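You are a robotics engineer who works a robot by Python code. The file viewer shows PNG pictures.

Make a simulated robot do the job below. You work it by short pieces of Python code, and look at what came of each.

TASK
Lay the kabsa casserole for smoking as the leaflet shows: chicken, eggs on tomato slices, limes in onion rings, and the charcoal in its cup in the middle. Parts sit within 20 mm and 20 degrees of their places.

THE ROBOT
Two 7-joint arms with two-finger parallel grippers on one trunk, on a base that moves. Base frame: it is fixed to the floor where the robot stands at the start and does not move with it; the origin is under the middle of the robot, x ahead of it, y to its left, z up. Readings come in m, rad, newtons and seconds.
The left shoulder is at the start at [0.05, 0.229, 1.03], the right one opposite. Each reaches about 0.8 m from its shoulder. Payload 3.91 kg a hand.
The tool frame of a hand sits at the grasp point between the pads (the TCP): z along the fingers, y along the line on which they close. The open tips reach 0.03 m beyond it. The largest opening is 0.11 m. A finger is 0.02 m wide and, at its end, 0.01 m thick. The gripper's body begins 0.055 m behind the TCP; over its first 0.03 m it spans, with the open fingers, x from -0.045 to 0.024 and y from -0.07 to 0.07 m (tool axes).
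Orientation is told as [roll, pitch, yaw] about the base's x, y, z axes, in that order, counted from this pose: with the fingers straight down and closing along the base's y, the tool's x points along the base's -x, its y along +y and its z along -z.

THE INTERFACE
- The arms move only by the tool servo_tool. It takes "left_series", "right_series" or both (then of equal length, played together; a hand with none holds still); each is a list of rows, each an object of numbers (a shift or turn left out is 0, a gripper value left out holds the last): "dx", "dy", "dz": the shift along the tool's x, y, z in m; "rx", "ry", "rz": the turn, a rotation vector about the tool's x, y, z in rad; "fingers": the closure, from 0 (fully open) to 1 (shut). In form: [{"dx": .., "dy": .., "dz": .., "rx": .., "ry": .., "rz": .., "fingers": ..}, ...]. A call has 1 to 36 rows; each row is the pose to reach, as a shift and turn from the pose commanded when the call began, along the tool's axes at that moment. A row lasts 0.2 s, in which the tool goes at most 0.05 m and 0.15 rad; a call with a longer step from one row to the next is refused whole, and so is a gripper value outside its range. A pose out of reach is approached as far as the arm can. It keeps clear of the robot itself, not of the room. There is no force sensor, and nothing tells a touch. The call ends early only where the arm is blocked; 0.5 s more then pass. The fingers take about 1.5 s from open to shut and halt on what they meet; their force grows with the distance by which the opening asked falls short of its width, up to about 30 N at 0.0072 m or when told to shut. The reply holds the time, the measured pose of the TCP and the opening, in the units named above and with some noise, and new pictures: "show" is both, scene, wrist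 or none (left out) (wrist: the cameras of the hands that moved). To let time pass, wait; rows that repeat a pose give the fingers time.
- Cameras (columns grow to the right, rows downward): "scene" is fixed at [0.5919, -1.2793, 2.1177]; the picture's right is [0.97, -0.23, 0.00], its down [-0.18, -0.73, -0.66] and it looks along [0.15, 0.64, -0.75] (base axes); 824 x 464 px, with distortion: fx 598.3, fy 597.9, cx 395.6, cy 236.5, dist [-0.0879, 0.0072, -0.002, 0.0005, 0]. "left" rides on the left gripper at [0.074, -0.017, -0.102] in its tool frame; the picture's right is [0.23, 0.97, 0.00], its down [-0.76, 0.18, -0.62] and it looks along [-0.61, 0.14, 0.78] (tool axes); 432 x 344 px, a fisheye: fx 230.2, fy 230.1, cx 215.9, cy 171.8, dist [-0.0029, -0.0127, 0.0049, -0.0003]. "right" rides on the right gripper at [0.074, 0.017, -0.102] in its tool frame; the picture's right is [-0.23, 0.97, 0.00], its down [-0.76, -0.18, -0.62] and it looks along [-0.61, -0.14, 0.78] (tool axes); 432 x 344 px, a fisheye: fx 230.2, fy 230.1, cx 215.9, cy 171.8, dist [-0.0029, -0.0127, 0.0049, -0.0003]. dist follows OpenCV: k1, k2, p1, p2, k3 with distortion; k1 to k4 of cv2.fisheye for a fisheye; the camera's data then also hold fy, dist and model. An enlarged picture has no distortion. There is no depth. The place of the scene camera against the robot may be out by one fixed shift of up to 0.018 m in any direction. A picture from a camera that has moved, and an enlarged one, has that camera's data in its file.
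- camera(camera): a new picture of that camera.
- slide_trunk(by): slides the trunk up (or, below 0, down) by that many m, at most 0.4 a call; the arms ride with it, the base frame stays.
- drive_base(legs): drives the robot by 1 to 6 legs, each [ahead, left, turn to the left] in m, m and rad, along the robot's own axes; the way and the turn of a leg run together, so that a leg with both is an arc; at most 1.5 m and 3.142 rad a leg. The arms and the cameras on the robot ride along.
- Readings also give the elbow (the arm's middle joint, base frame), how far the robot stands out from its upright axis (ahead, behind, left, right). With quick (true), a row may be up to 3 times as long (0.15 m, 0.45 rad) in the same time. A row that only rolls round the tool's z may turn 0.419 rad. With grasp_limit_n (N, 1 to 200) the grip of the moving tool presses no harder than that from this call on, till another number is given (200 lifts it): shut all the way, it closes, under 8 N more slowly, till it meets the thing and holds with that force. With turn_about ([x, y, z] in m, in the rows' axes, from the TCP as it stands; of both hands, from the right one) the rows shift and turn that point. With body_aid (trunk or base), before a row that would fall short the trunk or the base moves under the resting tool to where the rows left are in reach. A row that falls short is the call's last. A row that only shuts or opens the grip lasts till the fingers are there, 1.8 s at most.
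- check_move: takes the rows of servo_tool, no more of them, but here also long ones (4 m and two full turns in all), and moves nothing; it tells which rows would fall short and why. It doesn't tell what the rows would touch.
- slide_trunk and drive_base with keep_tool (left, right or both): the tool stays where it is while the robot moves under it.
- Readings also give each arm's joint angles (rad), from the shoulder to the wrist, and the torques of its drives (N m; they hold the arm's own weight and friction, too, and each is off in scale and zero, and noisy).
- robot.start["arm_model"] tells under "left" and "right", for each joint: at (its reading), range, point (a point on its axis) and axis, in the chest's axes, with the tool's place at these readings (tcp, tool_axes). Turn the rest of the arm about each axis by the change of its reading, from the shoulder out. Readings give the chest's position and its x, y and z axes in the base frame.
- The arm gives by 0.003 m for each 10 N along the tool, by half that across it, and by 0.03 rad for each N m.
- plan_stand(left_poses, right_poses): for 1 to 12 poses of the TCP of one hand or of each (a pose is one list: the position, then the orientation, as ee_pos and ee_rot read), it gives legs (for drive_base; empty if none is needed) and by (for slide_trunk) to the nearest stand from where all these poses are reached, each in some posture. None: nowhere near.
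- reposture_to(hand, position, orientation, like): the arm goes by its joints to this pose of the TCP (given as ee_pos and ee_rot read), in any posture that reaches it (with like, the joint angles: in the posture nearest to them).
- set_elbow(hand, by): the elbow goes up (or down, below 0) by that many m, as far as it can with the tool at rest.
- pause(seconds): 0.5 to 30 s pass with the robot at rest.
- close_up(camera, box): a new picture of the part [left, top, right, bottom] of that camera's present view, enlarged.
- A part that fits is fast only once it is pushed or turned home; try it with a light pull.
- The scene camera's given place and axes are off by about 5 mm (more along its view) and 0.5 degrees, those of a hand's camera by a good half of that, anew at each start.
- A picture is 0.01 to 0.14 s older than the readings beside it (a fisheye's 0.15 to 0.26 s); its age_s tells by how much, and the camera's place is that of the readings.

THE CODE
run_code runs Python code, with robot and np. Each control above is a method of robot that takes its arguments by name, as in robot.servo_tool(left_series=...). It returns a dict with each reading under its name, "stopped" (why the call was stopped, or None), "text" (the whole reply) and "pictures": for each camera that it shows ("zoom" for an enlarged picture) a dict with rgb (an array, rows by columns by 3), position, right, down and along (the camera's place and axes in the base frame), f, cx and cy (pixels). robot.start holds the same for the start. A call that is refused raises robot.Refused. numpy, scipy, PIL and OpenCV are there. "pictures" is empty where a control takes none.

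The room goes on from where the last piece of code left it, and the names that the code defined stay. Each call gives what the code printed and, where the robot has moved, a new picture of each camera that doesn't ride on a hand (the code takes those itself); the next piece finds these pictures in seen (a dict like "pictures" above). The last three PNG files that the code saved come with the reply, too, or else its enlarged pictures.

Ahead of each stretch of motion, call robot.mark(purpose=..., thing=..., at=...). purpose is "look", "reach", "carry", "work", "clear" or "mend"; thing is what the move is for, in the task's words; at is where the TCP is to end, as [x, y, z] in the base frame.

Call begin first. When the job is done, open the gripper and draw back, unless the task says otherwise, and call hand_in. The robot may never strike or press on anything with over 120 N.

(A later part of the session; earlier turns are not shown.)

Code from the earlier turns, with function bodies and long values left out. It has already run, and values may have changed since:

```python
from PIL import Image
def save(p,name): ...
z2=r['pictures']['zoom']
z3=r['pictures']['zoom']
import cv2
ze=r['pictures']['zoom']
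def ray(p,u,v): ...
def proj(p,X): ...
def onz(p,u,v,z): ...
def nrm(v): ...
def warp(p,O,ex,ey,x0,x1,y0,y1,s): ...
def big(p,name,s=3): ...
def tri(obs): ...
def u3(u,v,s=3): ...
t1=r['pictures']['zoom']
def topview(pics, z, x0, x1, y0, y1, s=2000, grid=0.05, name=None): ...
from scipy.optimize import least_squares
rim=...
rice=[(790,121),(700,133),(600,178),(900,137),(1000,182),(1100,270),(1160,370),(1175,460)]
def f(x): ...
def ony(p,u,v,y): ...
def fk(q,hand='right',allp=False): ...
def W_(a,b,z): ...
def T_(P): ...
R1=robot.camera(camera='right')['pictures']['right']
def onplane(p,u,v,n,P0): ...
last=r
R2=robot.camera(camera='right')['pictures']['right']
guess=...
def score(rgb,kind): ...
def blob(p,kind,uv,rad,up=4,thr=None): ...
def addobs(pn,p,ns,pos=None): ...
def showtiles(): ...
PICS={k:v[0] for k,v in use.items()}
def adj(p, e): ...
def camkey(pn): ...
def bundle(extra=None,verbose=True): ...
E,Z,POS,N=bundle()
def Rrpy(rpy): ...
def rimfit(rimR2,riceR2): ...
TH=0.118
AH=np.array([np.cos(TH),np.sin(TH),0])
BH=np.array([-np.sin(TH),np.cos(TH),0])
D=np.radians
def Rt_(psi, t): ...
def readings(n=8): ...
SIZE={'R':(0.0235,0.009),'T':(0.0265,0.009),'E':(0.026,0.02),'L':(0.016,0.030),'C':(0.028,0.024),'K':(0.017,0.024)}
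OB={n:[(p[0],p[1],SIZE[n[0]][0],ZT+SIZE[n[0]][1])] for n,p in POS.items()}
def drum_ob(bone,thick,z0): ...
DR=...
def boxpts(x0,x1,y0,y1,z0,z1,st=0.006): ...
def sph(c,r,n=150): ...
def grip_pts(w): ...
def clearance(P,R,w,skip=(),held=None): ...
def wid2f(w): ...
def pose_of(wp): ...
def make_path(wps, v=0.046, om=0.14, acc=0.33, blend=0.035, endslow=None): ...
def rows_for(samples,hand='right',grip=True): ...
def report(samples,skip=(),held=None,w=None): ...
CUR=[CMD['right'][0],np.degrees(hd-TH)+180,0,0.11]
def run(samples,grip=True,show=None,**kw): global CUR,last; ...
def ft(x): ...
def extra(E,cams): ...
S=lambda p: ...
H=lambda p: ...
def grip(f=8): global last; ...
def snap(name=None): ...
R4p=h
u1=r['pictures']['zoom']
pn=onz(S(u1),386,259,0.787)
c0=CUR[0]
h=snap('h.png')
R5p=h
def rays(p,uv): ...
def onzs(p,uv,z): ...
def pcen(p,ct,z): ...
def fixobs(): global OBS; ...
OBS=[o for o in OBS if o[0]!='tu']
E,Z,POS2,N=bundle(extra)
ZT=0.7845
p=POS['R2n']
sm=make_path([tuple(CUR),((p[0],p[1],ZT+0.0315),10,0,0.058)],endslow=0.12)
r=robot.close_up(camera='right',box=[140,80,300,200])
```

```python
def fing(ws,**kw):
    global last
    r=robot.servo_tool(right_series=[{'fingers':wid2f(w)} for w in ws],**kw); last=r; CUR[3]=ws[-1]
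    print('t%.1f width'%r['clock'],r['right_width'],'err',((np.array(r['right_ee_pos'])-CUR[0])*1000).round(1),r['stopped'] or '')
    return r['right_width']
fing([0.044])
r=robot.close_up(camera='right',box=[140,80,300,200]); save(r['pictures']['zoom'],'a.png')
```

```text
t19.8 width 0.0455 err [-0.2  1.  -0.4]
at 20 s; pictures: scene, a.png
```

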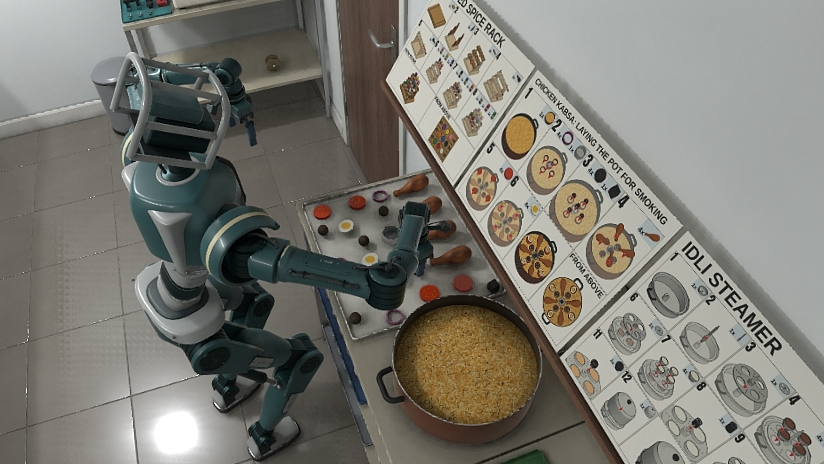

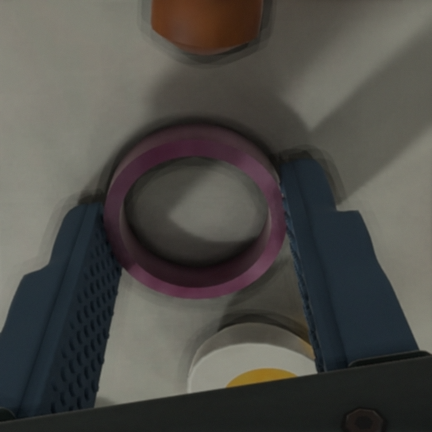

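```python
pot=rimfit([(0,164),(40,171),(100,215),(150,290),(185,360),(207,440),(209,510),(185,562),(150,581)],[(0,470),(50,515),(100,542),(150,547)])
PC=np.array([pot[0],pot[1],0]); ZRIM=pot[3]+0.001; ZR=pot[4]
def cyl(r,z0,z1,n=24):
    a=np.linspace(0,2*np.pi,n,endpoint=False); return np.vstack([np.stack([r*np.cos(a),r*np.sin(a),np.full(n,z)],1) for z in (z0,z1)])
held=cyl(0.0235,0.022,0.0315)
c0=CUR[0]; tg=W_(-0.068,0,ZR+0.0315)
sm=make_path([tuple(CUR),((c0[0],c0[1],0.89),10,0,0.044,0.045),(W_(-0.05,0.245,0.956),0,0,0.044,0.04),(W_(-0.068,0.0,0.956),-20,0,0.044,0.03),(W_(-0.068,0,0.915),-20,0,0.044)])
print(len(sm),report(sm,skip=['R2'],held=held))
print(robot.check_move(right_series=rows_for(sm,grip=False))['text'])
robot.mark(purpose='carry',thing='onion ring',at=[float(x) for x in tg])
run(sm,grip=False); h=snap(); big(h,'h.png'); R6p=h
```

```text
[ 0.92   -0.64    0.1715  0.8996  0.8554] [-0.0008 -0.0006  0.0004 -0.0002  0.001  -0.0002 -0.001  -0.001  -0.0002
  0.0001  0.001   0.0002  0.      0.0003 -0.0007 -0.0011  0.0009  0.0008
  0.     -0.0004 -0.0019 -0.0025  0.     -0.     -0.0001  0.002   0.002
 -0.002  -0.0011 -0.0006  0.0012  0.0021  0.0006 -0.0003 -0.0007  0.0023
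  0.0005]
13 {'E3': 0.0085, 'D4': 0.0197, 'pot': 0.0239, 'T4': 0.0393, 'ledge': 0.0409}
every row is in reach
t23.0 err [-0.5 -0.1  0.6] [ 2.  4. -3.] w 0.0454 q [1.613, 1.869, -1.588, 1.609, -1.58, 1.597, 0.445] elb [-0.37 -0.01  1.1 ] chest 1.1027
at 23 s; pictures: scene, h.png
```

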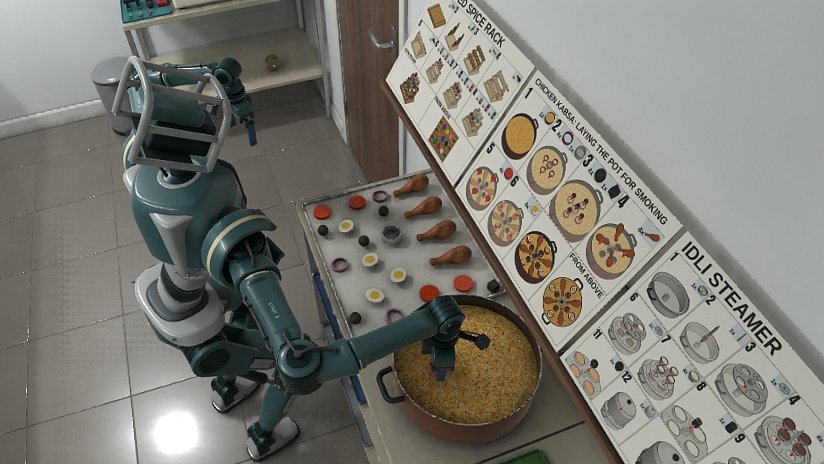

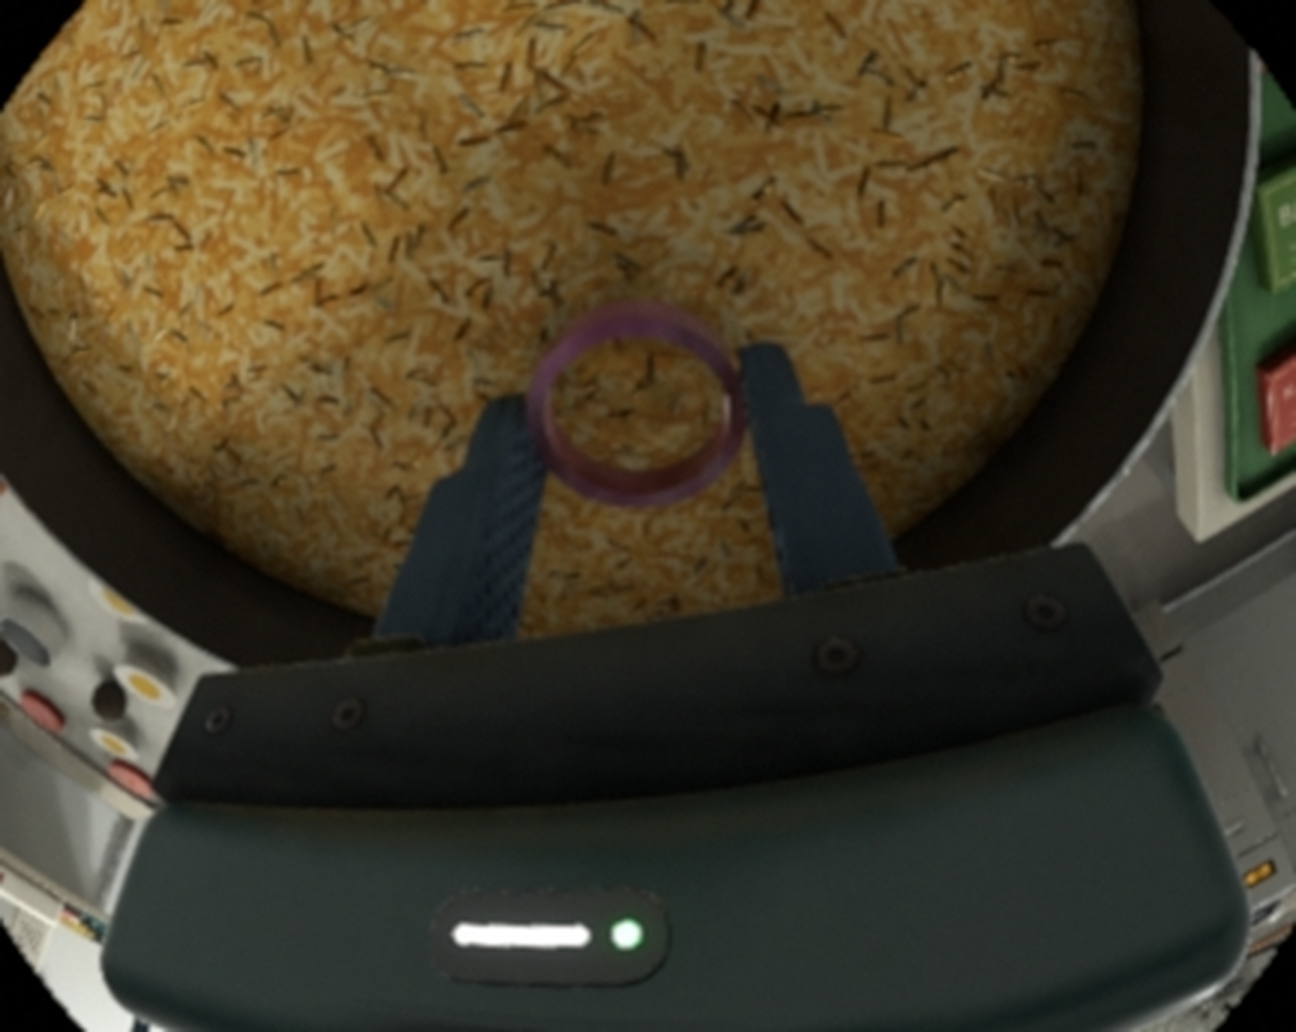

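```python
def plane_img(p,z,c,half,s=1500):
    g=np.arange(-half,half,1/s); Y,X=np.meshgrid(c[1]-g,c[0]-g)
    uv=proj(p,np.stack([X.ravel(),Y.ravel(),np.full(X.size,z)],1)).astype(np.float32)
    U,V=uv[:,0].reshape(X.shape),uv[:,1].reshape(X.shape)
    return cv2.remap(p['rgb'],U,V,cv2.INTER_CUBIC),U,V
def hp(im):
    g=np.log(im[...,:2].astype(np.float32).mean(2)+10); return cv2.GaussianBlur(g,(0,0),1.5)-cv2.GaussianBlur(g,(0,0),8)
def ricematch(hpic,zs,c,half=0.08):
    res=[]
    for z in zs:
        A,U,V=plane_img(H(hpic),z,c,half); m=((V>3)&(V<95)&(U>20)&(U<370)).astype(np.float32)
        B,_,_=plane_img(S(z3),z,c,half+0.012)
        a=hp(A)*m; b=hp(B); cc=cv2.matchTemplate(b,a,cv2.TM_CCORR)/np.sqrt(cv2.matchTemplate(b*b,m,cv2.TM_CCORR)*(a*a).sum())
        k=np.unravel_index(cc.argmax(),cc.shape); res.append((round(z,4),round(float(cc.max()),3),round((k[0]-18)/1.5,1),round((k[1]-18)/1.5,1)))
    return res
for x in ricematch(R6p,np.arange(0.850,0.8645,0.001),PC[:2],0.11): print(x)
rimR6=[(0,474),(60,538),(130,597),(220,660),(1253,80),(1250,170),(1225,280),(1180,385),(1120,478),(1065,535)]
riceR6=[(10,290),(60,390),(130,470),(230,548),(350,605),(1141,80),(1133,180),(1095,300),(1030,405),(930,510)]
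def circfit(sets):
    def f(x):
        o=[]
        for p_,pts,z,RR in sets(x):
            P=onzs(p_,pts,z); o+=list(np.hypot(P[:,0]-x[0],P[:,1]-x[1])-RR)
        return o
    s=least_squares(f,[0.92,-0.64,0.1715,0.9,0.855]); print(s.x.round(4),np.round(s.fun*1000,1)); return s.x
U3=lambda L,s=3:[u3(*q,s) for q in L]
x=circfit(lambda x:[(H(R6p),U3(rimR6),x[3],x[2]),(H(R6p),U3(riceR6),x[4],x[2]-0.0015),(S(z3),U3(rim,2),x[3],x[2]),(S(z3),U3(rice,2),x[4],x[2]-0.0015)])
```

```text
(np.float64(0.85), 0.264, np.float64(-2.0), np.float64(-0.7))
(np.float64(0.851), 0.304, np.float64(-2.0), np.float64(-0.7))
(np.float64(0.852), 0.341, np.float64(-2.0), np.float64(-0.7))
(np.float64(0.853), 0.371, np.float64(-2.0), np.float64(-0.7))
(np.float64(0.854), 0.41, np.float64(-1.3), np.float64(0.0))
(np.float64(0.855), 0.433, np.float64(-1.3), np.float64(0.0))
(np.float64(0.856), 0.434, np.float64(-0.7), np.float64(0.0))
(np.float64(0.857), 0.426, np.float64(-0.7), np.float64(0.7))
(np.float64(0.858), 0.394, np.float64(-0.7), np.float64(0.7))
(np.float64(0.859), 0.353, np.float64(0.0), np.float64(1.3))
(np.float64(0.86), 0.311, np.float64(0.0), np.float64(1.3))
(np.float64(0.861), 0.266, np.float64(0.7), np.float64(2.0))
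(np.float64(0.862), 0.225, np.float64(0.7), np.float64(2.0))
(np.float64(0.863), 0.187, np.float64(1.3), np.float64(2.7))
(np.float64(0.864), 0.154, np.float64(1.3), np.float64(2.7))
[ 0.9201 -0.64    0.1713  0.8977  0.8558] [-0.2 -2.8 -3.8 -0.1 -0.1  0.7  0.9  1.2  2.   0.8  2.4  2.5 -0.2 -1.3
 -1.3 -0.2 -0.1 -0.2 -1.   0.2 -0.5  0.   1.3  1.1  2.5  1.4  0.5  0.5
  0.3  0.1  0.7 -0.3 -0.7 -0.4 -1.2 -1.3  0.8  0.8  0.1 -0.5 -2.  -2.6
 -0.  -0. ]
at 23 s; pictures: none, as the robot has not moved
```

```python
PC=np.array([0.9201,-0.640,0]); ZR=0.8558; ZRIM=0.900
Sz=S(ze); n1=nrm(np.cross(ray(Sz,*u3(257,95,2)),ray(Sz,*u3(752,915,2))))
print('ledge',[T_(onplane(H(R1),*u3(*uv),n1,Sz['position'])).round(3) for uv in [(60,981),(100,1003),(150,1026)]])
hh=[onz(S(z3),*u3(*uv,2),0.88) for uv in [(452,437),(510,582)]]; m=(hh[0]+hh[1])/2; print('handle',np.arctan2(PC[1]-m[1],PC[0]-m[0]))
for n,p_ in POS.items():
    if n not in('R2','R2n'): OB[n]=[(p_[0],p_[1],SIZE[n[0]][0],ZT+SIZE[n[0]][1])]
for n,(b_,t_) in DR.items(): OB[n]=drum_ob(b_,t_,ZT)
def scan(P,w,skip,pss=range(-90,91,15),ts=(0,),held=None):
    for t in ts:
        o=[]
        for ps in pss:
            PP_=P(ps,t) if callable(P) else np.array(P)
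            c=clearance(PP_,Rt_(ps,t),w,skip,held); k=min(c,key=c.get); o.append('%d:%s %.0f'%(ps,k,c[k]*1000))
        print('t',t,' | '.join(o))
def tcp_for(xy,ztip,psi,t,e=None):
    # TCP such that the pad's lowest corner is at ztip and the part's axis lies e ahead of that corner
    if e is None: e=np.interp(abs(t),[0,15,30],[0.0095,0.0075,0.005])
    R=Rt_(psi,t); sg=1 if t>=0 else -1; f=np.array([np.cos(D(psi)+TH),np.sin(D(psi)+TH),0])*sg
    return np.array([xy[0],xy[1],ztip])-e*f-R@np.array([-0.0095*sg,0,0.03])
for n in ['R1','R3','R4']:
    print(n); scan(lambda ps,t:tcp_for(POS[n],ZT+0.0012,ps,t),0.06,[n],ts=(0,12) if n=='R4' else (0,))
tg=W_(-0.068,0,ZR+0.0318)
sm=make_path([tuple(CUR),(tg,-20,0,0.044)],endslow=0.12)
run(sm,grip=False)
robot.mark(purpose='clear',thing='onion ring',at=[float(tg[0]),float(tg[1]),0.956])
fing([0.058]); OB['R2']=[(tg[0],tg[1],0.0235,ZR+0.009)]
r=robot.close_up(camera='right',box=[140,80,300,200]); save(r['pictures']['zoom'],'a.png')
```

```text
ledge [array([ 0.024, -0.727,  1.194]), array([ 0.025, -0.567,  1.198]), array([ 0.026, -0.413,  1.199])]
handle 0.1149134212402654
R1
t 0 -90:D1 -1 | -75:D1 4 | -60:T2 10 | -45:T2 18 | -30:L2 11 | -15:L2 11 | 0:L2 10 | 15:L2 14 | 30:D1 17 | 45:D1 7 | 60:D1 -1 | 75:D1 0 | 90:D1 -1
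R3
t 0 -90:E2 15 | -75:E2 19 | -60:E2 28 | -45:E2 39 | -30:L3 45 | -15:L3 54 | 0:E2 48 | 15:E2 39 | 30:E2 29 | 45:E2 19 | 60:E2 15 | 75:E2 16 | 90:E2 15
R4
t 0 -90:pot 3 | -75:pot 1 | -60:pot 2 | -45:pot 2 | -30:pot 2 | -15:pot 1 | 0:pot -2 | 15:pot -0 | 30:pot -1 | 45:pot -1 | 60:pot -0 | 75:pot 0 | 90:pot 1
t 12 -90:pot 29 | -75:pot 23 | -60:pot 21 | -45:pot 20 | -30:pot 22 | -15:E4 14 | 0:pot 5 | 15:pot 1 | 30:pot -1 | 45:pot -2 | 60:pot -2 | 75:pot -2 | 90:pot -2
t24.0 err [-0.3  0.1  2. ] [-1. -4.  0.] w 0.0453 q [1.581, 1.869, -1.649, 1.609, -1.578, 1.499, 0.445] elb [-0.37 -0.01  1.1 ] chest 1.1029 
t24.5 width 0.0585 err [-0.2  0.6  1. ]
at 25 s; pictures: scene, a.png
```

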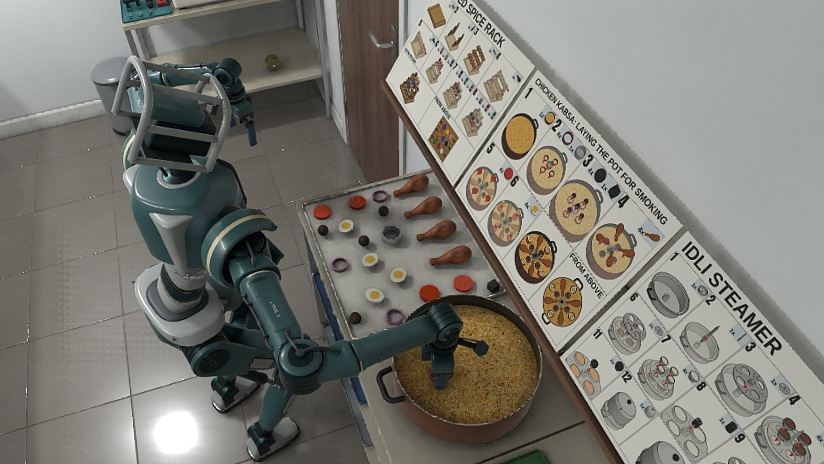

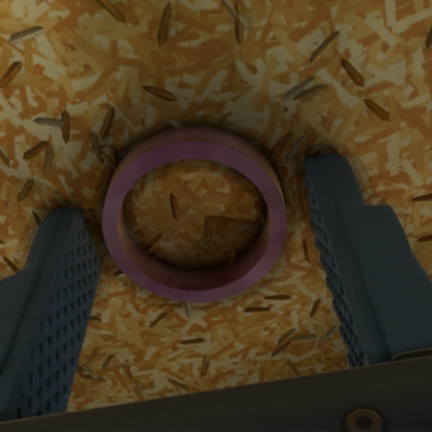

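```python
ZR=0.859; ZRIM=0.902; OB['R2']=[(tg[0],tg[1],0.0235,ZR+0.009)]
tcorn=[T_(onz(S(z2),u,v,0.792)) for u,v in [(164,104),(472,22),(655,319),(287,436)]]; print(np.round(tcorn,3))
TA0=(tcorn[0][0]+tcorn[3][0])/2; TA1=(tcorn[1][0]+tcorn[2][0])/2; TB1=(tcorn[0][1]+tcorn[1][1])/2; TB0=(tcorn[2][1]+tcorn[3][1])/2
_clear0=clearance
def clearance(P,R,w,skip=(),held=None):
    out=_clear0(P,R,w,skip,held)
    Q=grip_pts(w)@R.T+P; Q=Q[Q[:,2]<0.83]
    if len(Q):
        a=(Q-PC)@AH; b=(Q-PC)@BH
        d=np.minimum(np.minimum(a-TA0,TA1-a),np.minimum(b-TB0,TB1-b))-0.007
        out['tray']=np.hypot(np.maximum(d,0),np.maximum(Q[:,2]-0.795,0)).min()
    return out
ZC=0.958
def lerp(a,b,s): return a+(b-a)*s
def to_tray(P,psi,t,w,zup=0.89,a_cross=None):
    c=T_(CUR[0]); g=T_(P); w0=CUR[3]
    ac=min(c[0],-0.04) if a_cross is None else a_cross
    z1=ZC if c[0]<-0.03 else 0.94
    wps=[tuple(CUR),(W_(c[0],c[1],z1),CUR[1],CUR[2],w0,0.025)]
    if c[0]>=-0.03: wps.append((W_(ac,max(c[1],0.06)+0.03,ZC),lerp(CUR[1],psi,.25),lerp(CUR[2],t,.25),lerp(w0,w,.3),0.04))
    if g[1]>0.33:
        wps.append((W_(min(lerp(ac,g[0],.3),-0.04),0.235,ZC),lerp(CUR[1],psi,.55),lerp(CUR[2],t,.55),w,0.04))
        wps.append((W_(g[0],g[1],zup),psi,t,w,0.04))
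    else:
        wps.append((W_(min(g[0],-0.04),g[1],ZC),psi,t,w,0.03))
        if g[0]>-0.04: wps.append((W_(g[0],g[1],0.90),psi,t,w,0.03))
    wps.append((np.array(P),psi,t,w))
    return make_path(wps,endslow=0.16)
def to_pot(P,psi,t,zup=0.89):
    c=T_(CUR[0]); g=T_(P); w=CUR[3]
    if c[1]>0.33:
        wps=[tuple(CUR),(W_(c[0],c[1],zup),CUR[1],CUR[2],w,0.04),(W_(min(lerp(c[0],g[0],.7),-0.04),0.245,ZC),lerp(CUR[1],psi,.5),lerp(CUR[2],t,.5),w,0.04)]
    else:
        wps=[tuple(CUR)]
        if c[0]>-0.04: wps.append((W_(c[0],c[1],0.90),CUR[1],CUR[2],w,0.03))
        wps.append((W_(min(c[0],-0.04),c[1],ZC),CUR[1],CUR[2],w,0.025))
    if g[0]>=-0.03:
        wps.append((W_(-0.04,max(g[1],0.06)+0.03,ZC),lerp(CUR[1],psi,.8),lerp(CUR[2],t,.8),w,0.04))
        wps.append((W_(g[0],g[1],0.94),psi,t,w,0.025))
    else: wps.append((W_(g[0],g[1],ZC),psi,t,w,0.03))
    wps.append((np.array(P),psi,t,w))
    return make_path(wps,endslow=0.16)
def chk(sm,grip=True):
    t=robot.check_move(right_series=rows_for(sm[:36],grip=grip))['text']
    if 'every row is in reach' not in t: print(t); raise RuntimeError('reach')
def zoom(name='a.png',box=[140,80,300,200]):
    z=robot.close_up(camera='right',box=box)['pictures']['zoom']; save(z,name); return z
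def reach(n,thing,psi,t,w,ztip=0.0012,minc=0.003,e=None,**kw):
    P=tcp_for(POS[n],ZT+ztip,psi,t,e); sm=to_tray(P,psi,t,w,**kw)
    rep=report(sm); print(n,len(sm),rep); chk(sm)
    assert min(rep.values())>minc
    robot.mark(purpose='reach',thing=thing,at=[float(x) for x in P]); run(sm)
reach('R1','onion ring',-40,0,0.060); zoom();
```

```text
[[-0.211  0.719  0.792]
 [ 0.219  0.718  0.792]
 [ 0.217  0.19   0.792]
 [-0.218  0.195  0.792]]
R1 21 {'R2': 0.0056, 'R1': 0.0066, 'tray': 0.0103, 'L2': 0.0157, 'T2': 0.0212}
t29.1 err [-2.7  0.6 -0.1] [5. 2. 7.] w 0.0597 q [1.4, 0.082, -1.6, 0.864, -1.67, 1.424, 1.84] elb [-0.11  0.4   1.05] chest 1.1039
at 29 s; pictures: scene, a.png
```

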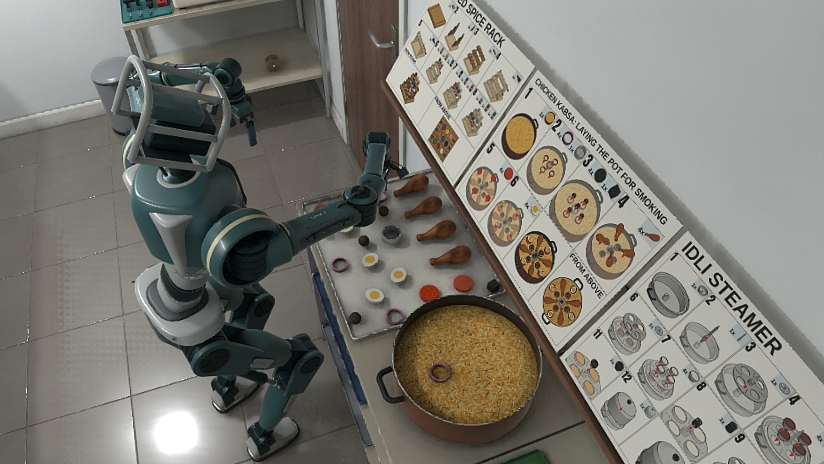

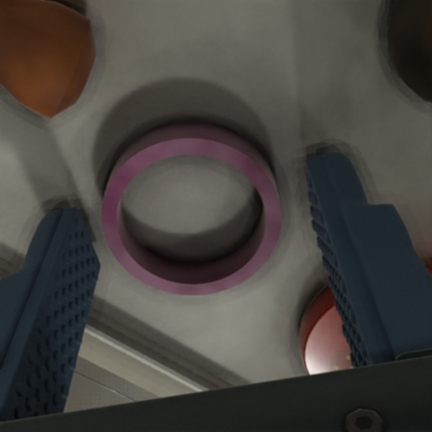

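```python
def close_on(w_ask,w_min,**kw):
    w=fing([w_ask],**kw)
    assert w>w_min,'nothing held'
    return w
def carry(n,thing,ab,zsurf,psi,t,held,ztip=0.0012,gap=0.0003,minc=0.003,e=None,skip=(),**kw):
    P=tcp_for(W_(*ab,0),zsurf+ztip+gap,psi,t,e); sm=to_pot(P,psi,t,**kw)
    rep=report(sm,skip=[n,*skip],held=held); print(n,len(sm),rep); chk(sm,False)
    assert min(rep.values())>minc
    robot.mark(purpose='carry',thing=thing,at=[float(x) for x in P]); run(sm,grip=False)
    return P
def letgo(n,thing,ab,w,ztop):
    robot.mark(purpose='clear',thing=thing,at=[float(CUR[0][0]),float(CUR[0][1]),0.95])
    fing([w]); q=W_(*ab,0); OB[n]=[(q[0],q[1],SIZE[n[0]][0],ztop)]
hR=cyl(0.0235,0.022,0.0315)
close_on(0.044,0.0446)
carry('R1','onion ring',(0.068,0),ZR,-30,0,hR); assert last['right_width']>0.0446
letgo('R1','onion ring',(0.068,0),0.058,ZR+0.009); zoom('a.png')
reach('R3','onion ring',-15,0,0.060); zoom('b.png');
```

```text
t30.3 width 0.0457 err [-1.5 -0.9 -0.1] 
R1 22 {'ledge': 0.0119, 'tray': 0.0165, 'D1': 0.0174, 'L2': 0.022, 'T2': 0.0233}
t35.1 err [0.1 1.  1.9] [-4. -0. -1.] w 0.0457 q [1.433, 1.382, -1.471, 0.948, -1.574, 1.527, 0.445] elb [-0.23  0.05  1.1 ] chest 1.1022 
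t35.7 width 0.0574 err [-0.   0.9  1.9] 
R3 18 {'R1': 0.0057, 'R3': 0.0066, 'tray': 0.0122, 'ledge': 0.0123, 'pot': 0.0256}
t39.8 err [-0.1 -1.1 -0.9] [ 2. -1.  1.] w 0.0595 q [1.372, 0.911, -1.73, 2.292, -1.878, 1.417, 2.032] elb [-0.13  0.15  1.06] chest 1.1015
at 40 s; pictures: scene, a.png, b.png
```

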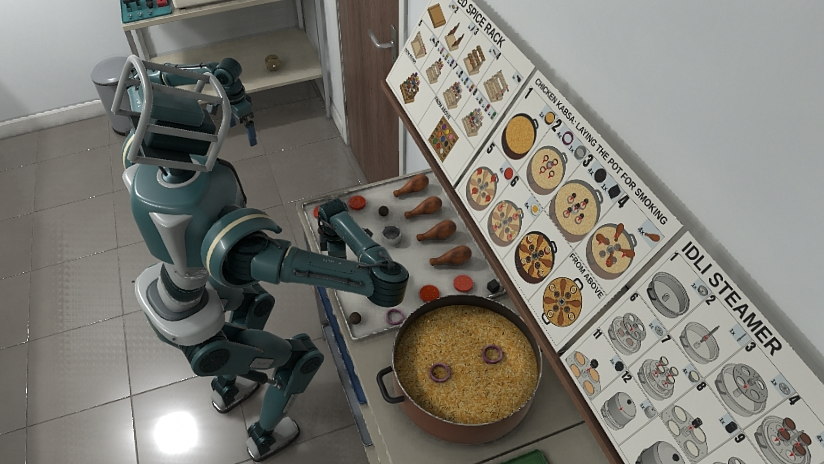

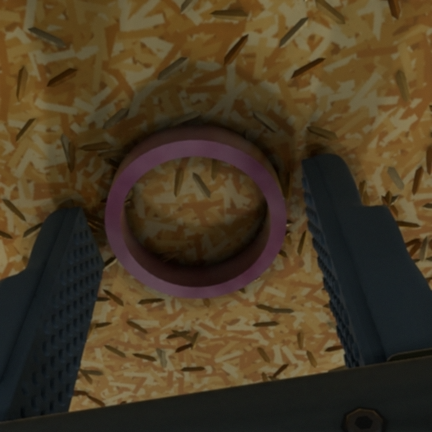

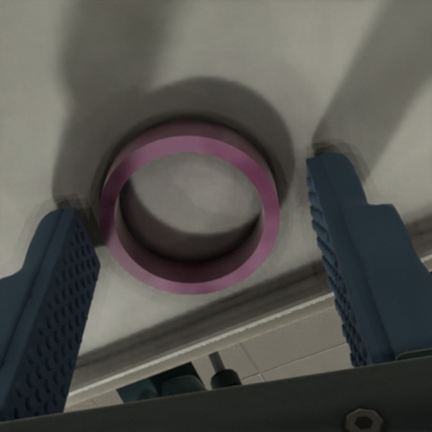

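```python
close_on(0.044,0.0446)
carry('R3','onion ring',(0,-0.068),ZR,-45,0,hR,gap=0); assert last['right_width']>0.0446
letgo('R3','onion ring',(0,-0.068),0.058,ZR+0.009); zoom('a.png')
reach('R4','onion ring',-55,12,0.060,ztip=0.0015); zoom('b.png');
```

```text
t40.8 width 0.0467 err [-1.4 -1.   2.2] 
R3 18 {'tray': 0.0143, 'ledge': 0.0237, 'pot': 0.0245, 'E2': 0.0372, 'R1': 0.0388}
t44.9 err [-0.8  2.5  1.7] [ 2. -4. -0.] w 0.0463 q [1.377, 1.611, -1.447, 1.059, -1.529, 1.51, 0.588] elb [-0.29  0.01  1.1 ] chest 1.0967 
t45.4 width 0.0583 err [-0.8  2.4  1.6] 
R4 14 {'tray': 0.0, 'R3': 0.0057, 'R4': 0.0065, 'pot': 0.0188, 'ledge': 0.0246}
Traceback (most recent call last):
  File "code33", line 5, in <module>
    reach('R4','onion ring',-55,12,0.060,ztip=0.0015); zoom('b.png');
    ~~~~~^^^^^^^^^^^^^^^^^^^^^^^^^^^^^^^^^^^^^^^^^^^^
  File "code31", line 52, in reach
    assert min(rep.values())>minc
           ^^^^^^^^^^^^^^^^^^^^^^
AssertionError
at 45 s; pictures: scene, a.png
```

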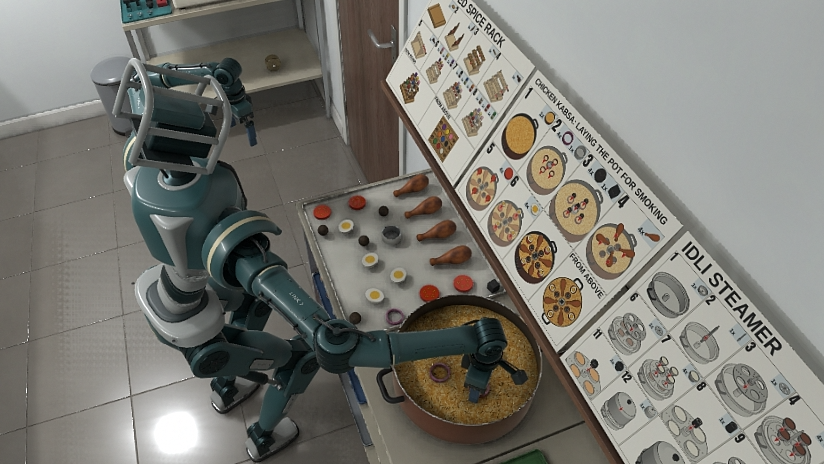

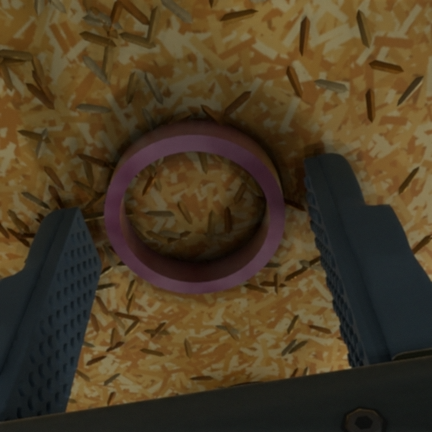

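```python
scan(lambda ps,t:tcp_for(POS['R4'],ZT+0.0015,ps,t),0.06,['R4'],pss=range(-110,-49,10),ts=(12,))
reach('R4','onion ring',-85,12,0.060,ztip=0.0015); zoom('b.png');
```

```text
t 12 -110:tray 4 | -100:tray 10 | -90:tray 17 | -80:tray 10 | -70:tray 4 | -60:tray 0 | -50:tray 0
R4 15 {'R3': 0.0056, 'R4': 0.0065, 'tray': 0.0135, 'ledge': 0.0248, 'pot': 0.025}
t48.9 err [-0.6  1.4 -0.1] [-4.  1. -0.] w 0.0596 q [1.101, 1.464, -1.429, 2.147, -1.913, 1.506, 2.566] elb [-0.26  0.03  1.08] chest 1.101
at 49 s; pictures: scene, b.png
```

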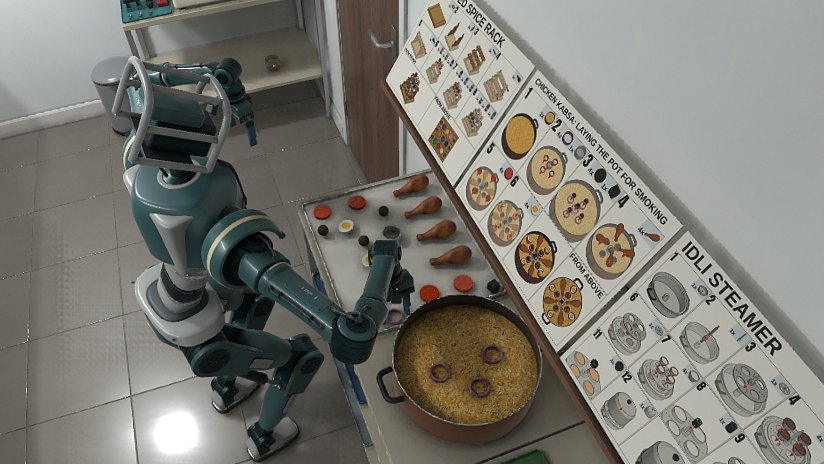

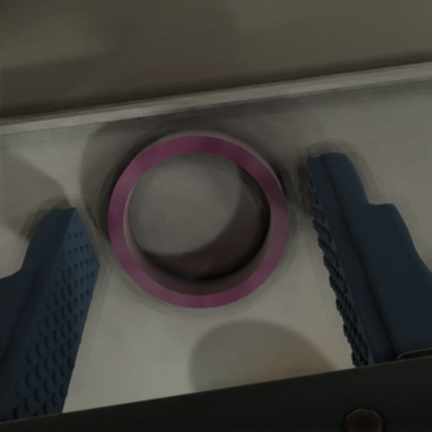

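```python
def held_pts(n,r,h,zsurf=None):
    # outline of the held part in tool axes, from where it is grasped now
    zs=ZT if zsurf is None else zsurf
    Q=cyl(r,zs,zs+h)+[POS[n][0],POS[n][1],0]; return (Q-CUR[0])@Rt_(CUR[1],CUR[2])
hd_=held_pts('R4',0.0235,0.009)
close_on(0.044,0.0446)
carry('R4','onion ring',(0,0.068),ZR,-45,12,hd_,ztip=0.0015,gap=0); assert last['right_width']>0.0446
letgo('R4','onion ring',(0,0.068),0.058,ZR+0.009); zoom('a.png')
cc=tri([(S(t1),620.5,273),(H(R2),*u3(732,375)),(H(R5p),*u3(142,329,2))]); print(cc,POS['C'])
POS['C']=np.array([cc[0][0],cc[0][1],0.795]); OB['C']=[(cc[0][0],cc[0][1],0.028,ZT+0.024)]
reach('C','cup',-30,0,0.072,ztip=0.008); zoom('b.png');
```

```text
t50.2 width 0.0458 err [-0.6  1.4  0.2] 
R4 12 {'tray': 0.0148, 'pot': 0.0232, 'E4': 0.0315, 'R2': 0.0397, 'L4': 0.046}
t53.1 err [0.1 1.  1.6] [ 3. -4.  2.] w 0.0458 q [1.262, 1.7, -1.34, 1.737, -1.74, 1.408, 1.204] elb [-0.32  0.01  1.1 ] chest 1.0921 
t53.8 width 0.0579 err [-0.7  0.2  1.1] 
(array([ 0.85988901, -0.15165262,  0.8066028 ]), [np.float64(0.0014366845782744272), np.float64(0.0019805485631880877), np.float64(0.0006013151638920012)]) [ 0.86160813 -0.14956558  0.793     ]
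C 16 {'R4': 0.0061, 'C': 0.0081, 'pot': 0.024, 'L2': 0.0322, 'R2': 0.0333}
t57.4 err [-0.2  1.5  0. ] [-2.  3. -2.] w 0.0717 q [1.218, 0.675, -1.335, 1.592, -1.841, 1.587, 1.763] elb [-0.12  0.22  1.01] chest 1.0955
at 57 s; pictures: scene, a.png, b.png
```

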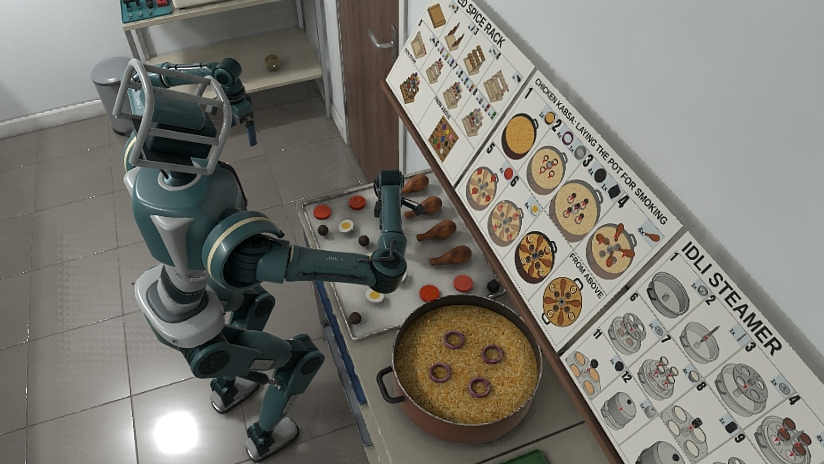

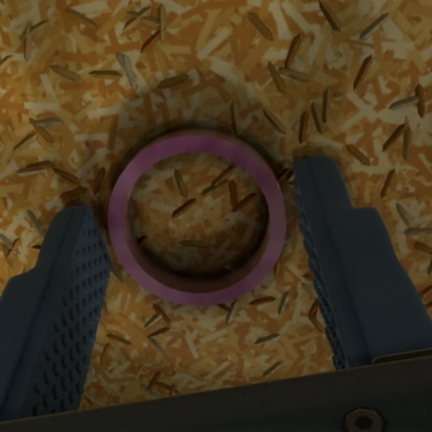

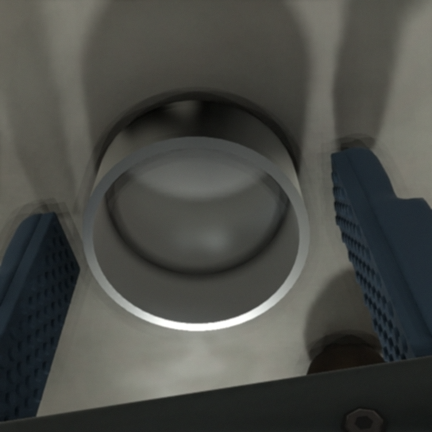

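```python
def potview(name='p.png',z=None):
    zp=robot.close_up(camera='scene',box=[385,295,550,430])['pictures']['zoom']
    z=ZR+0.005 if z is None else z
    s=2600; g=np.arange(-0.19,0.19,1/s); B,A=np.meshgrid(-g,-g)
    P=PC+A.reshape(-1,1)*AH+B.reshape(-1,1)*BH+[0,0,z]
    uv=proj(S(zp),P).astype(np.float32)
    im=cv2.remap(zp['rgb'],uv[:,0].reshape(A.shape),uv[:,1].reshape(A.shape),cv2.INTER_CUBIC)
    for a,b in [(0,0)]+[(r*np.cos(k*np.pi/2),r*np.sin(k*np.pi/2)) for r in (0.068,0.1307) for k in range(4)]+[(r*np.cos((k+.5)*np.pi/2),r*np.sin((k+.5)*np.pi/2)) for r in (0.041,0.161) for k in range(4)]:
        cv2.drawMarker(im,(int(round((0.19-b)*s)),int(round((0.19-a)*s))),(0,255,255),cv2.MARKER_CROSS,14,1)
    Image.fromarray(im).save(name); return zp
zp=potview()
RING={}
for n,ab in [('R2',(-0.068,0)),('R1',(0.068,0)),('R3',(0,-0.068)),('R4',(0,0.068))]:
    X=W_(*ab,ZR+0.003); uv=proj(S(zp),X)[0]; rad=0.024*zp['f']/np.linalg.norm(X-zp['position'])
    b=blob(zp,'R',uv,rad,up=1,thr=0.2); c,_=pcen(S(zp),b['ct'],ZR+0.003); RING[n]=T_(c)[:2]; print(n,T_(c).round(4))
hd_=held_pts('C',0.028,0.024)
w=close_on(0.051,0.0516)
carry('C','cup',(0,0),ZR,-45,0,hd_,ztip=0.008,gap=-0.0003); assert last['right_width']>0.0516
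letgo('C','cup',(0,0),0.066,ZR+0.024); zoom('a.png');
```

```text
R2 [-0.0671 -0.0009  0.862 ]
R1 [ 0.0687 -0.0015  0.862 ]
R3 [ 0.0019 -0.0687  0.862 ]
R4 [6.00e-04 6.83e-02 8.62e-01]
t59.0 width 0.0559 err [-1.2  1.7  0.1] 
C 17 {'R2': 0.0165, 'R1': 0.0165, 'R4': 0.0165, 'R3': 0.0165, 'pot': 0.018}
t62.8 err [-1.   0.4  0.5] [2. 3. 4.] w 0.0559 q [1.148, 1.649, -1.203, 1.33, -1.522, 1.529, 0.822] elb [-0.3   0.01  1.1 ] chest 1.0898 
t63.3 width 0.0654 err [-1.1  0.4  0.5]
at 63 s; pictures: scene, p.png, a.png
```

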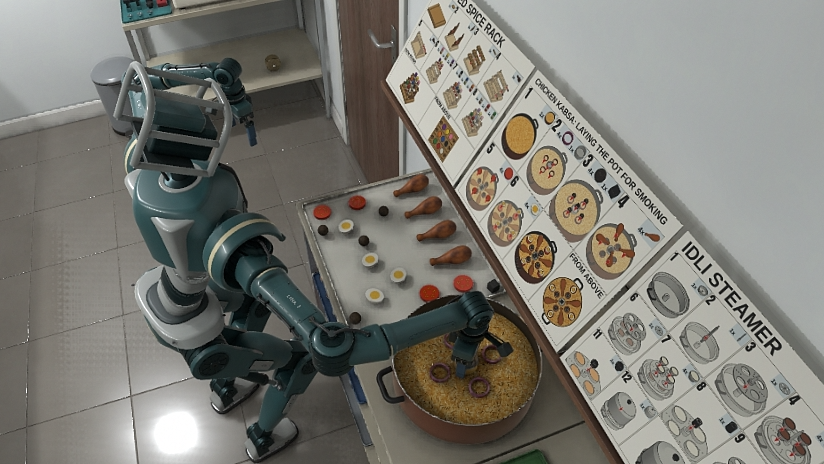

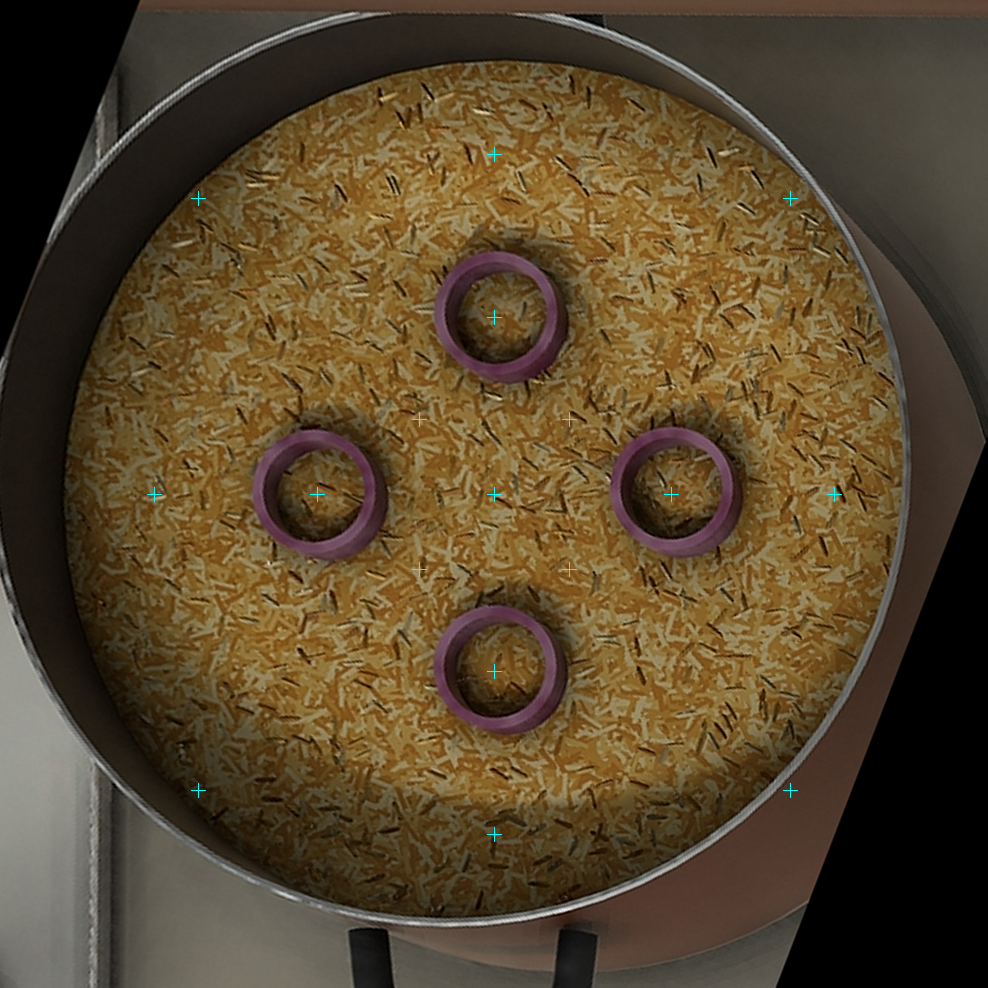

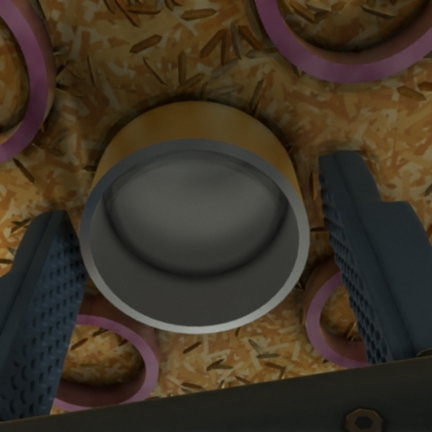

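```python
for n in ['L1','L2','L3','L4']:
    print(n); scan(lambda ps,t:tcp_for(POS[n],ZT+0.0105,ps,t),0.046,[n],pss=range(-60,61,15),ts=(0,) if n!='L4' else (-12,))
reach('L2','lime',-25,0,0.046,ztip=0.0105); zoom('b.png');
```

```text
L1
t 0 -60:tray 0 | -45:tray 0 | -30:tray 0 | -15:tray 6 | 0:tray 14 | 15:tray 6 | 30:tray 0 | 45:tray 0 | 60:tray 0
L2
t 0 -60:D1 40 | -45:D1 41 | -30:D1 40 | -15:D1 43 | 0:T2 37 | 15:T2 33 | 30:D2 28 | 45:D2 26 | 60:D2 27
L3
t 0 -60:E2 26 | -45:E2 19 | -30:E2 15 | -15:E2 15 | 0:E2 16 | 15:E2 15 | 30:E2 18 | 45:E1 17 | 60:E1 21
L4
t -12 -60:tray 0 | -45:tray 0 | -30:tray 2 | -15:tray 3 | 0:tray 6 | 15:tray 3 | 30:tray 2 | 45:tray 0 | 60:tray 0
L2 19 {'C': 0.0051, 'L2': 0.0071, 'R3': 0.0167, 'R4': 0.0167, 'R1': 0.0167}
t67.8 err [-0.5  0.5  1.1] [-5. -3. -0.] w 0.0457 q [1.283, 0.361, -1.356, 1.276, -1.864, 1.599, 1.674] elb [-0.11  0.31  1.02] chest 1.0949
at 68 s; pictures: scene, b.png
```

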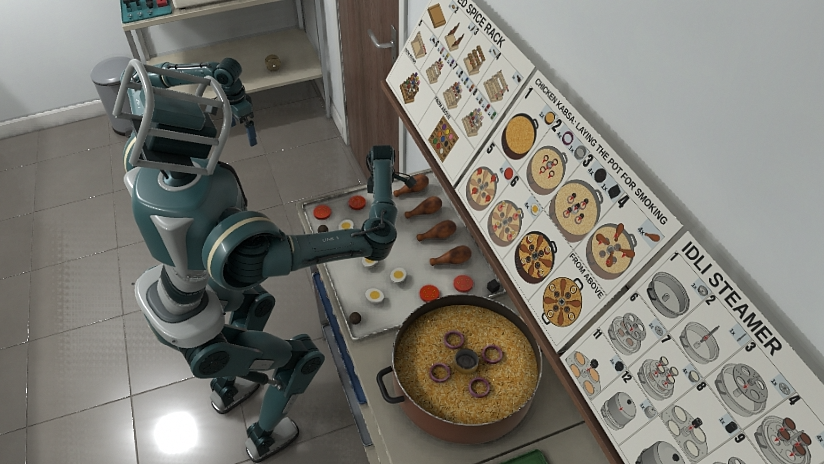

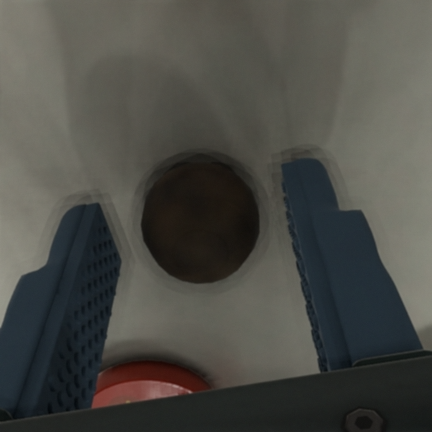

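```python
hd_=held_pts('L2',0.0155,0.030)
close_on(0.027,0.028)
carry('L2','lime',(0.068,-0.0003),ZR,-30,0,hd_,ztip=0.0105,gap=0.0003,skip=['R1']); assert last['right_width']>0.028
zoom('a.png');
```

```text
t69.4 width 0.029 err [-0.1  0.3  1.5] 
L2 20 {'ledge': 0.0115, 'pot': 0.0155, 'C': 0.0202, 'R4': 0.0387, 'R3': 0.0468}
t73.7 err [0.  0.8 0.6] [-1. -2. -3.] w 0.029 q [1.18, 1.365, -1.049, 0.949, -1.714, 1.635, 0.442] elb [-0.23  0.05  1.08] chest 1.0947
at 74 s; pictures: scene, a.png
```

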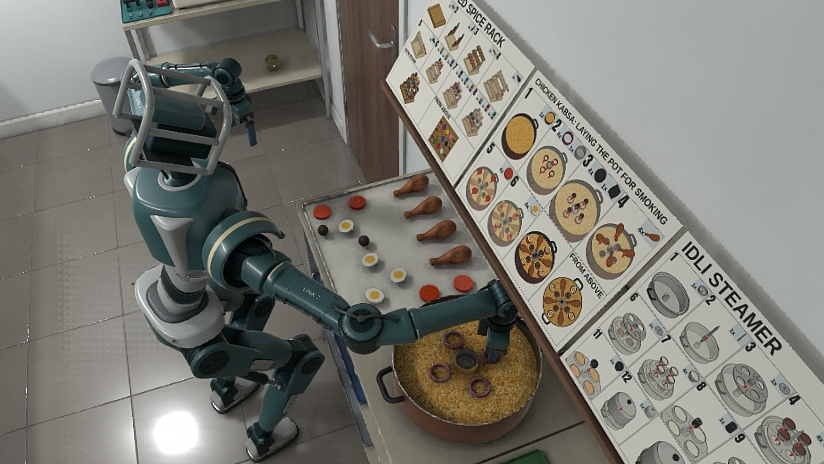

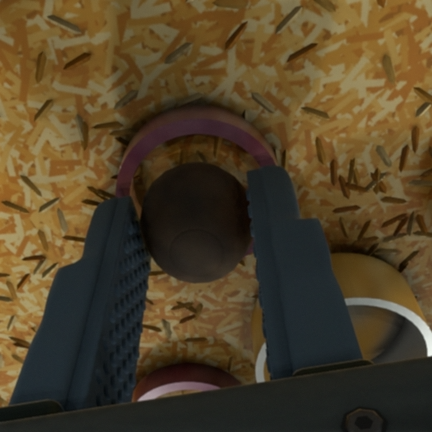

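```python
letgo('L2','lime',(0.068,0),0.041,ZR+0.03); zoom('a.png')
reach('L3','lime',-30,0,0.046,ztip=0.0105,minc=0.0015); zoom('b.png');
```

```text
t74.2 width 0.0411 err [ 0.7  1.3 -0.7] 
L3 18 {'L2': 0.0043, 'L3': 0.0071, 'R1': 0.0105, 'ledge': 0.0117, 'E2': 0.0151}
t78.3 err [-0.1  1.6  0.1] [-2.  1. -3.] w 0.0455 q [1.098, 0.695, -1.257, 1.89, -1.911, 1.681, 2.0] elb [-0.13  0.21  0.99] chest 1.098
at 78 s; pictures: scene, a.png, b.png
```

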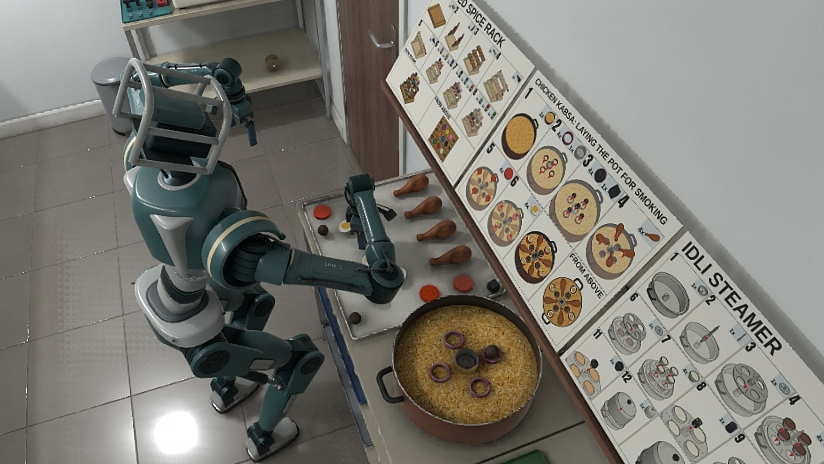

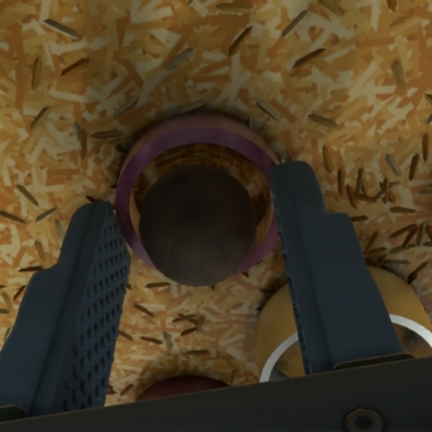

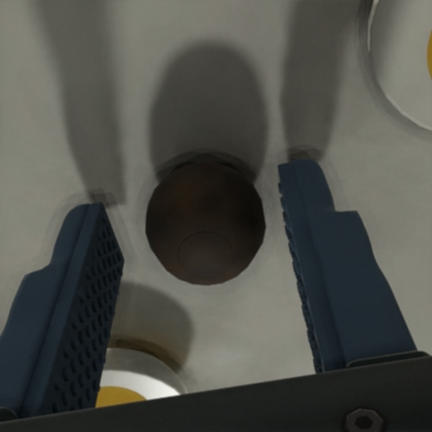

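```python
hd_=held_pts('L3',0.0155,0.030)
close_on(0.027,0.028)
carry('L3','lime',(0.0005,-0.068),ZR,-55,0,hd_,ztip=0.0105,gap=0.0005,skip=['R3']); assert last['right_width']>0.028
letgo('L3','lime',(0,-0.068),0.041,ZR+0.03); zoom('a.png')
reach('L1','lime',0,0,0.046,ztip=0.0105,minc=0.0015); zoom('b.png');
```

```text
t79.8 width 0.0295 err [-0.5  1.7 -0.1] 
L3 18 {'pot': 0.0155, 'C': 0.019, 'E2': 0.0234, 'ledge': 0.0236, 'E1': 0.0312}
t83.8 err [ 0.1 -0.2 -0.8] [-3.  4.  5.] w 0.0292 q [0.991, 1.607, -1.042, 1.042, -1.531, 1.539, 0.75] elb [-0.29  0.01  1.1 ] chest 1.0938 
t84.4 width 0.0413 err [-0.  -0.2 -0.8] 
L1 20 {'L3': 0.0042, 'L1': 0.0071, 'R3': 0.0113, 'tray': 0.0138, 'C': 0.0185}
t88.9 err [-1.3  1.6  0.7] [-5. -4.  1.] w 0.0455 q [1.225, 0.422, -1.484, 1.977, -1.883, 1.646, 1.887] elb [-0.11  0.29  1.  ] chest 1.097
at 89 s; pictures: scene, a.png, b.png
```

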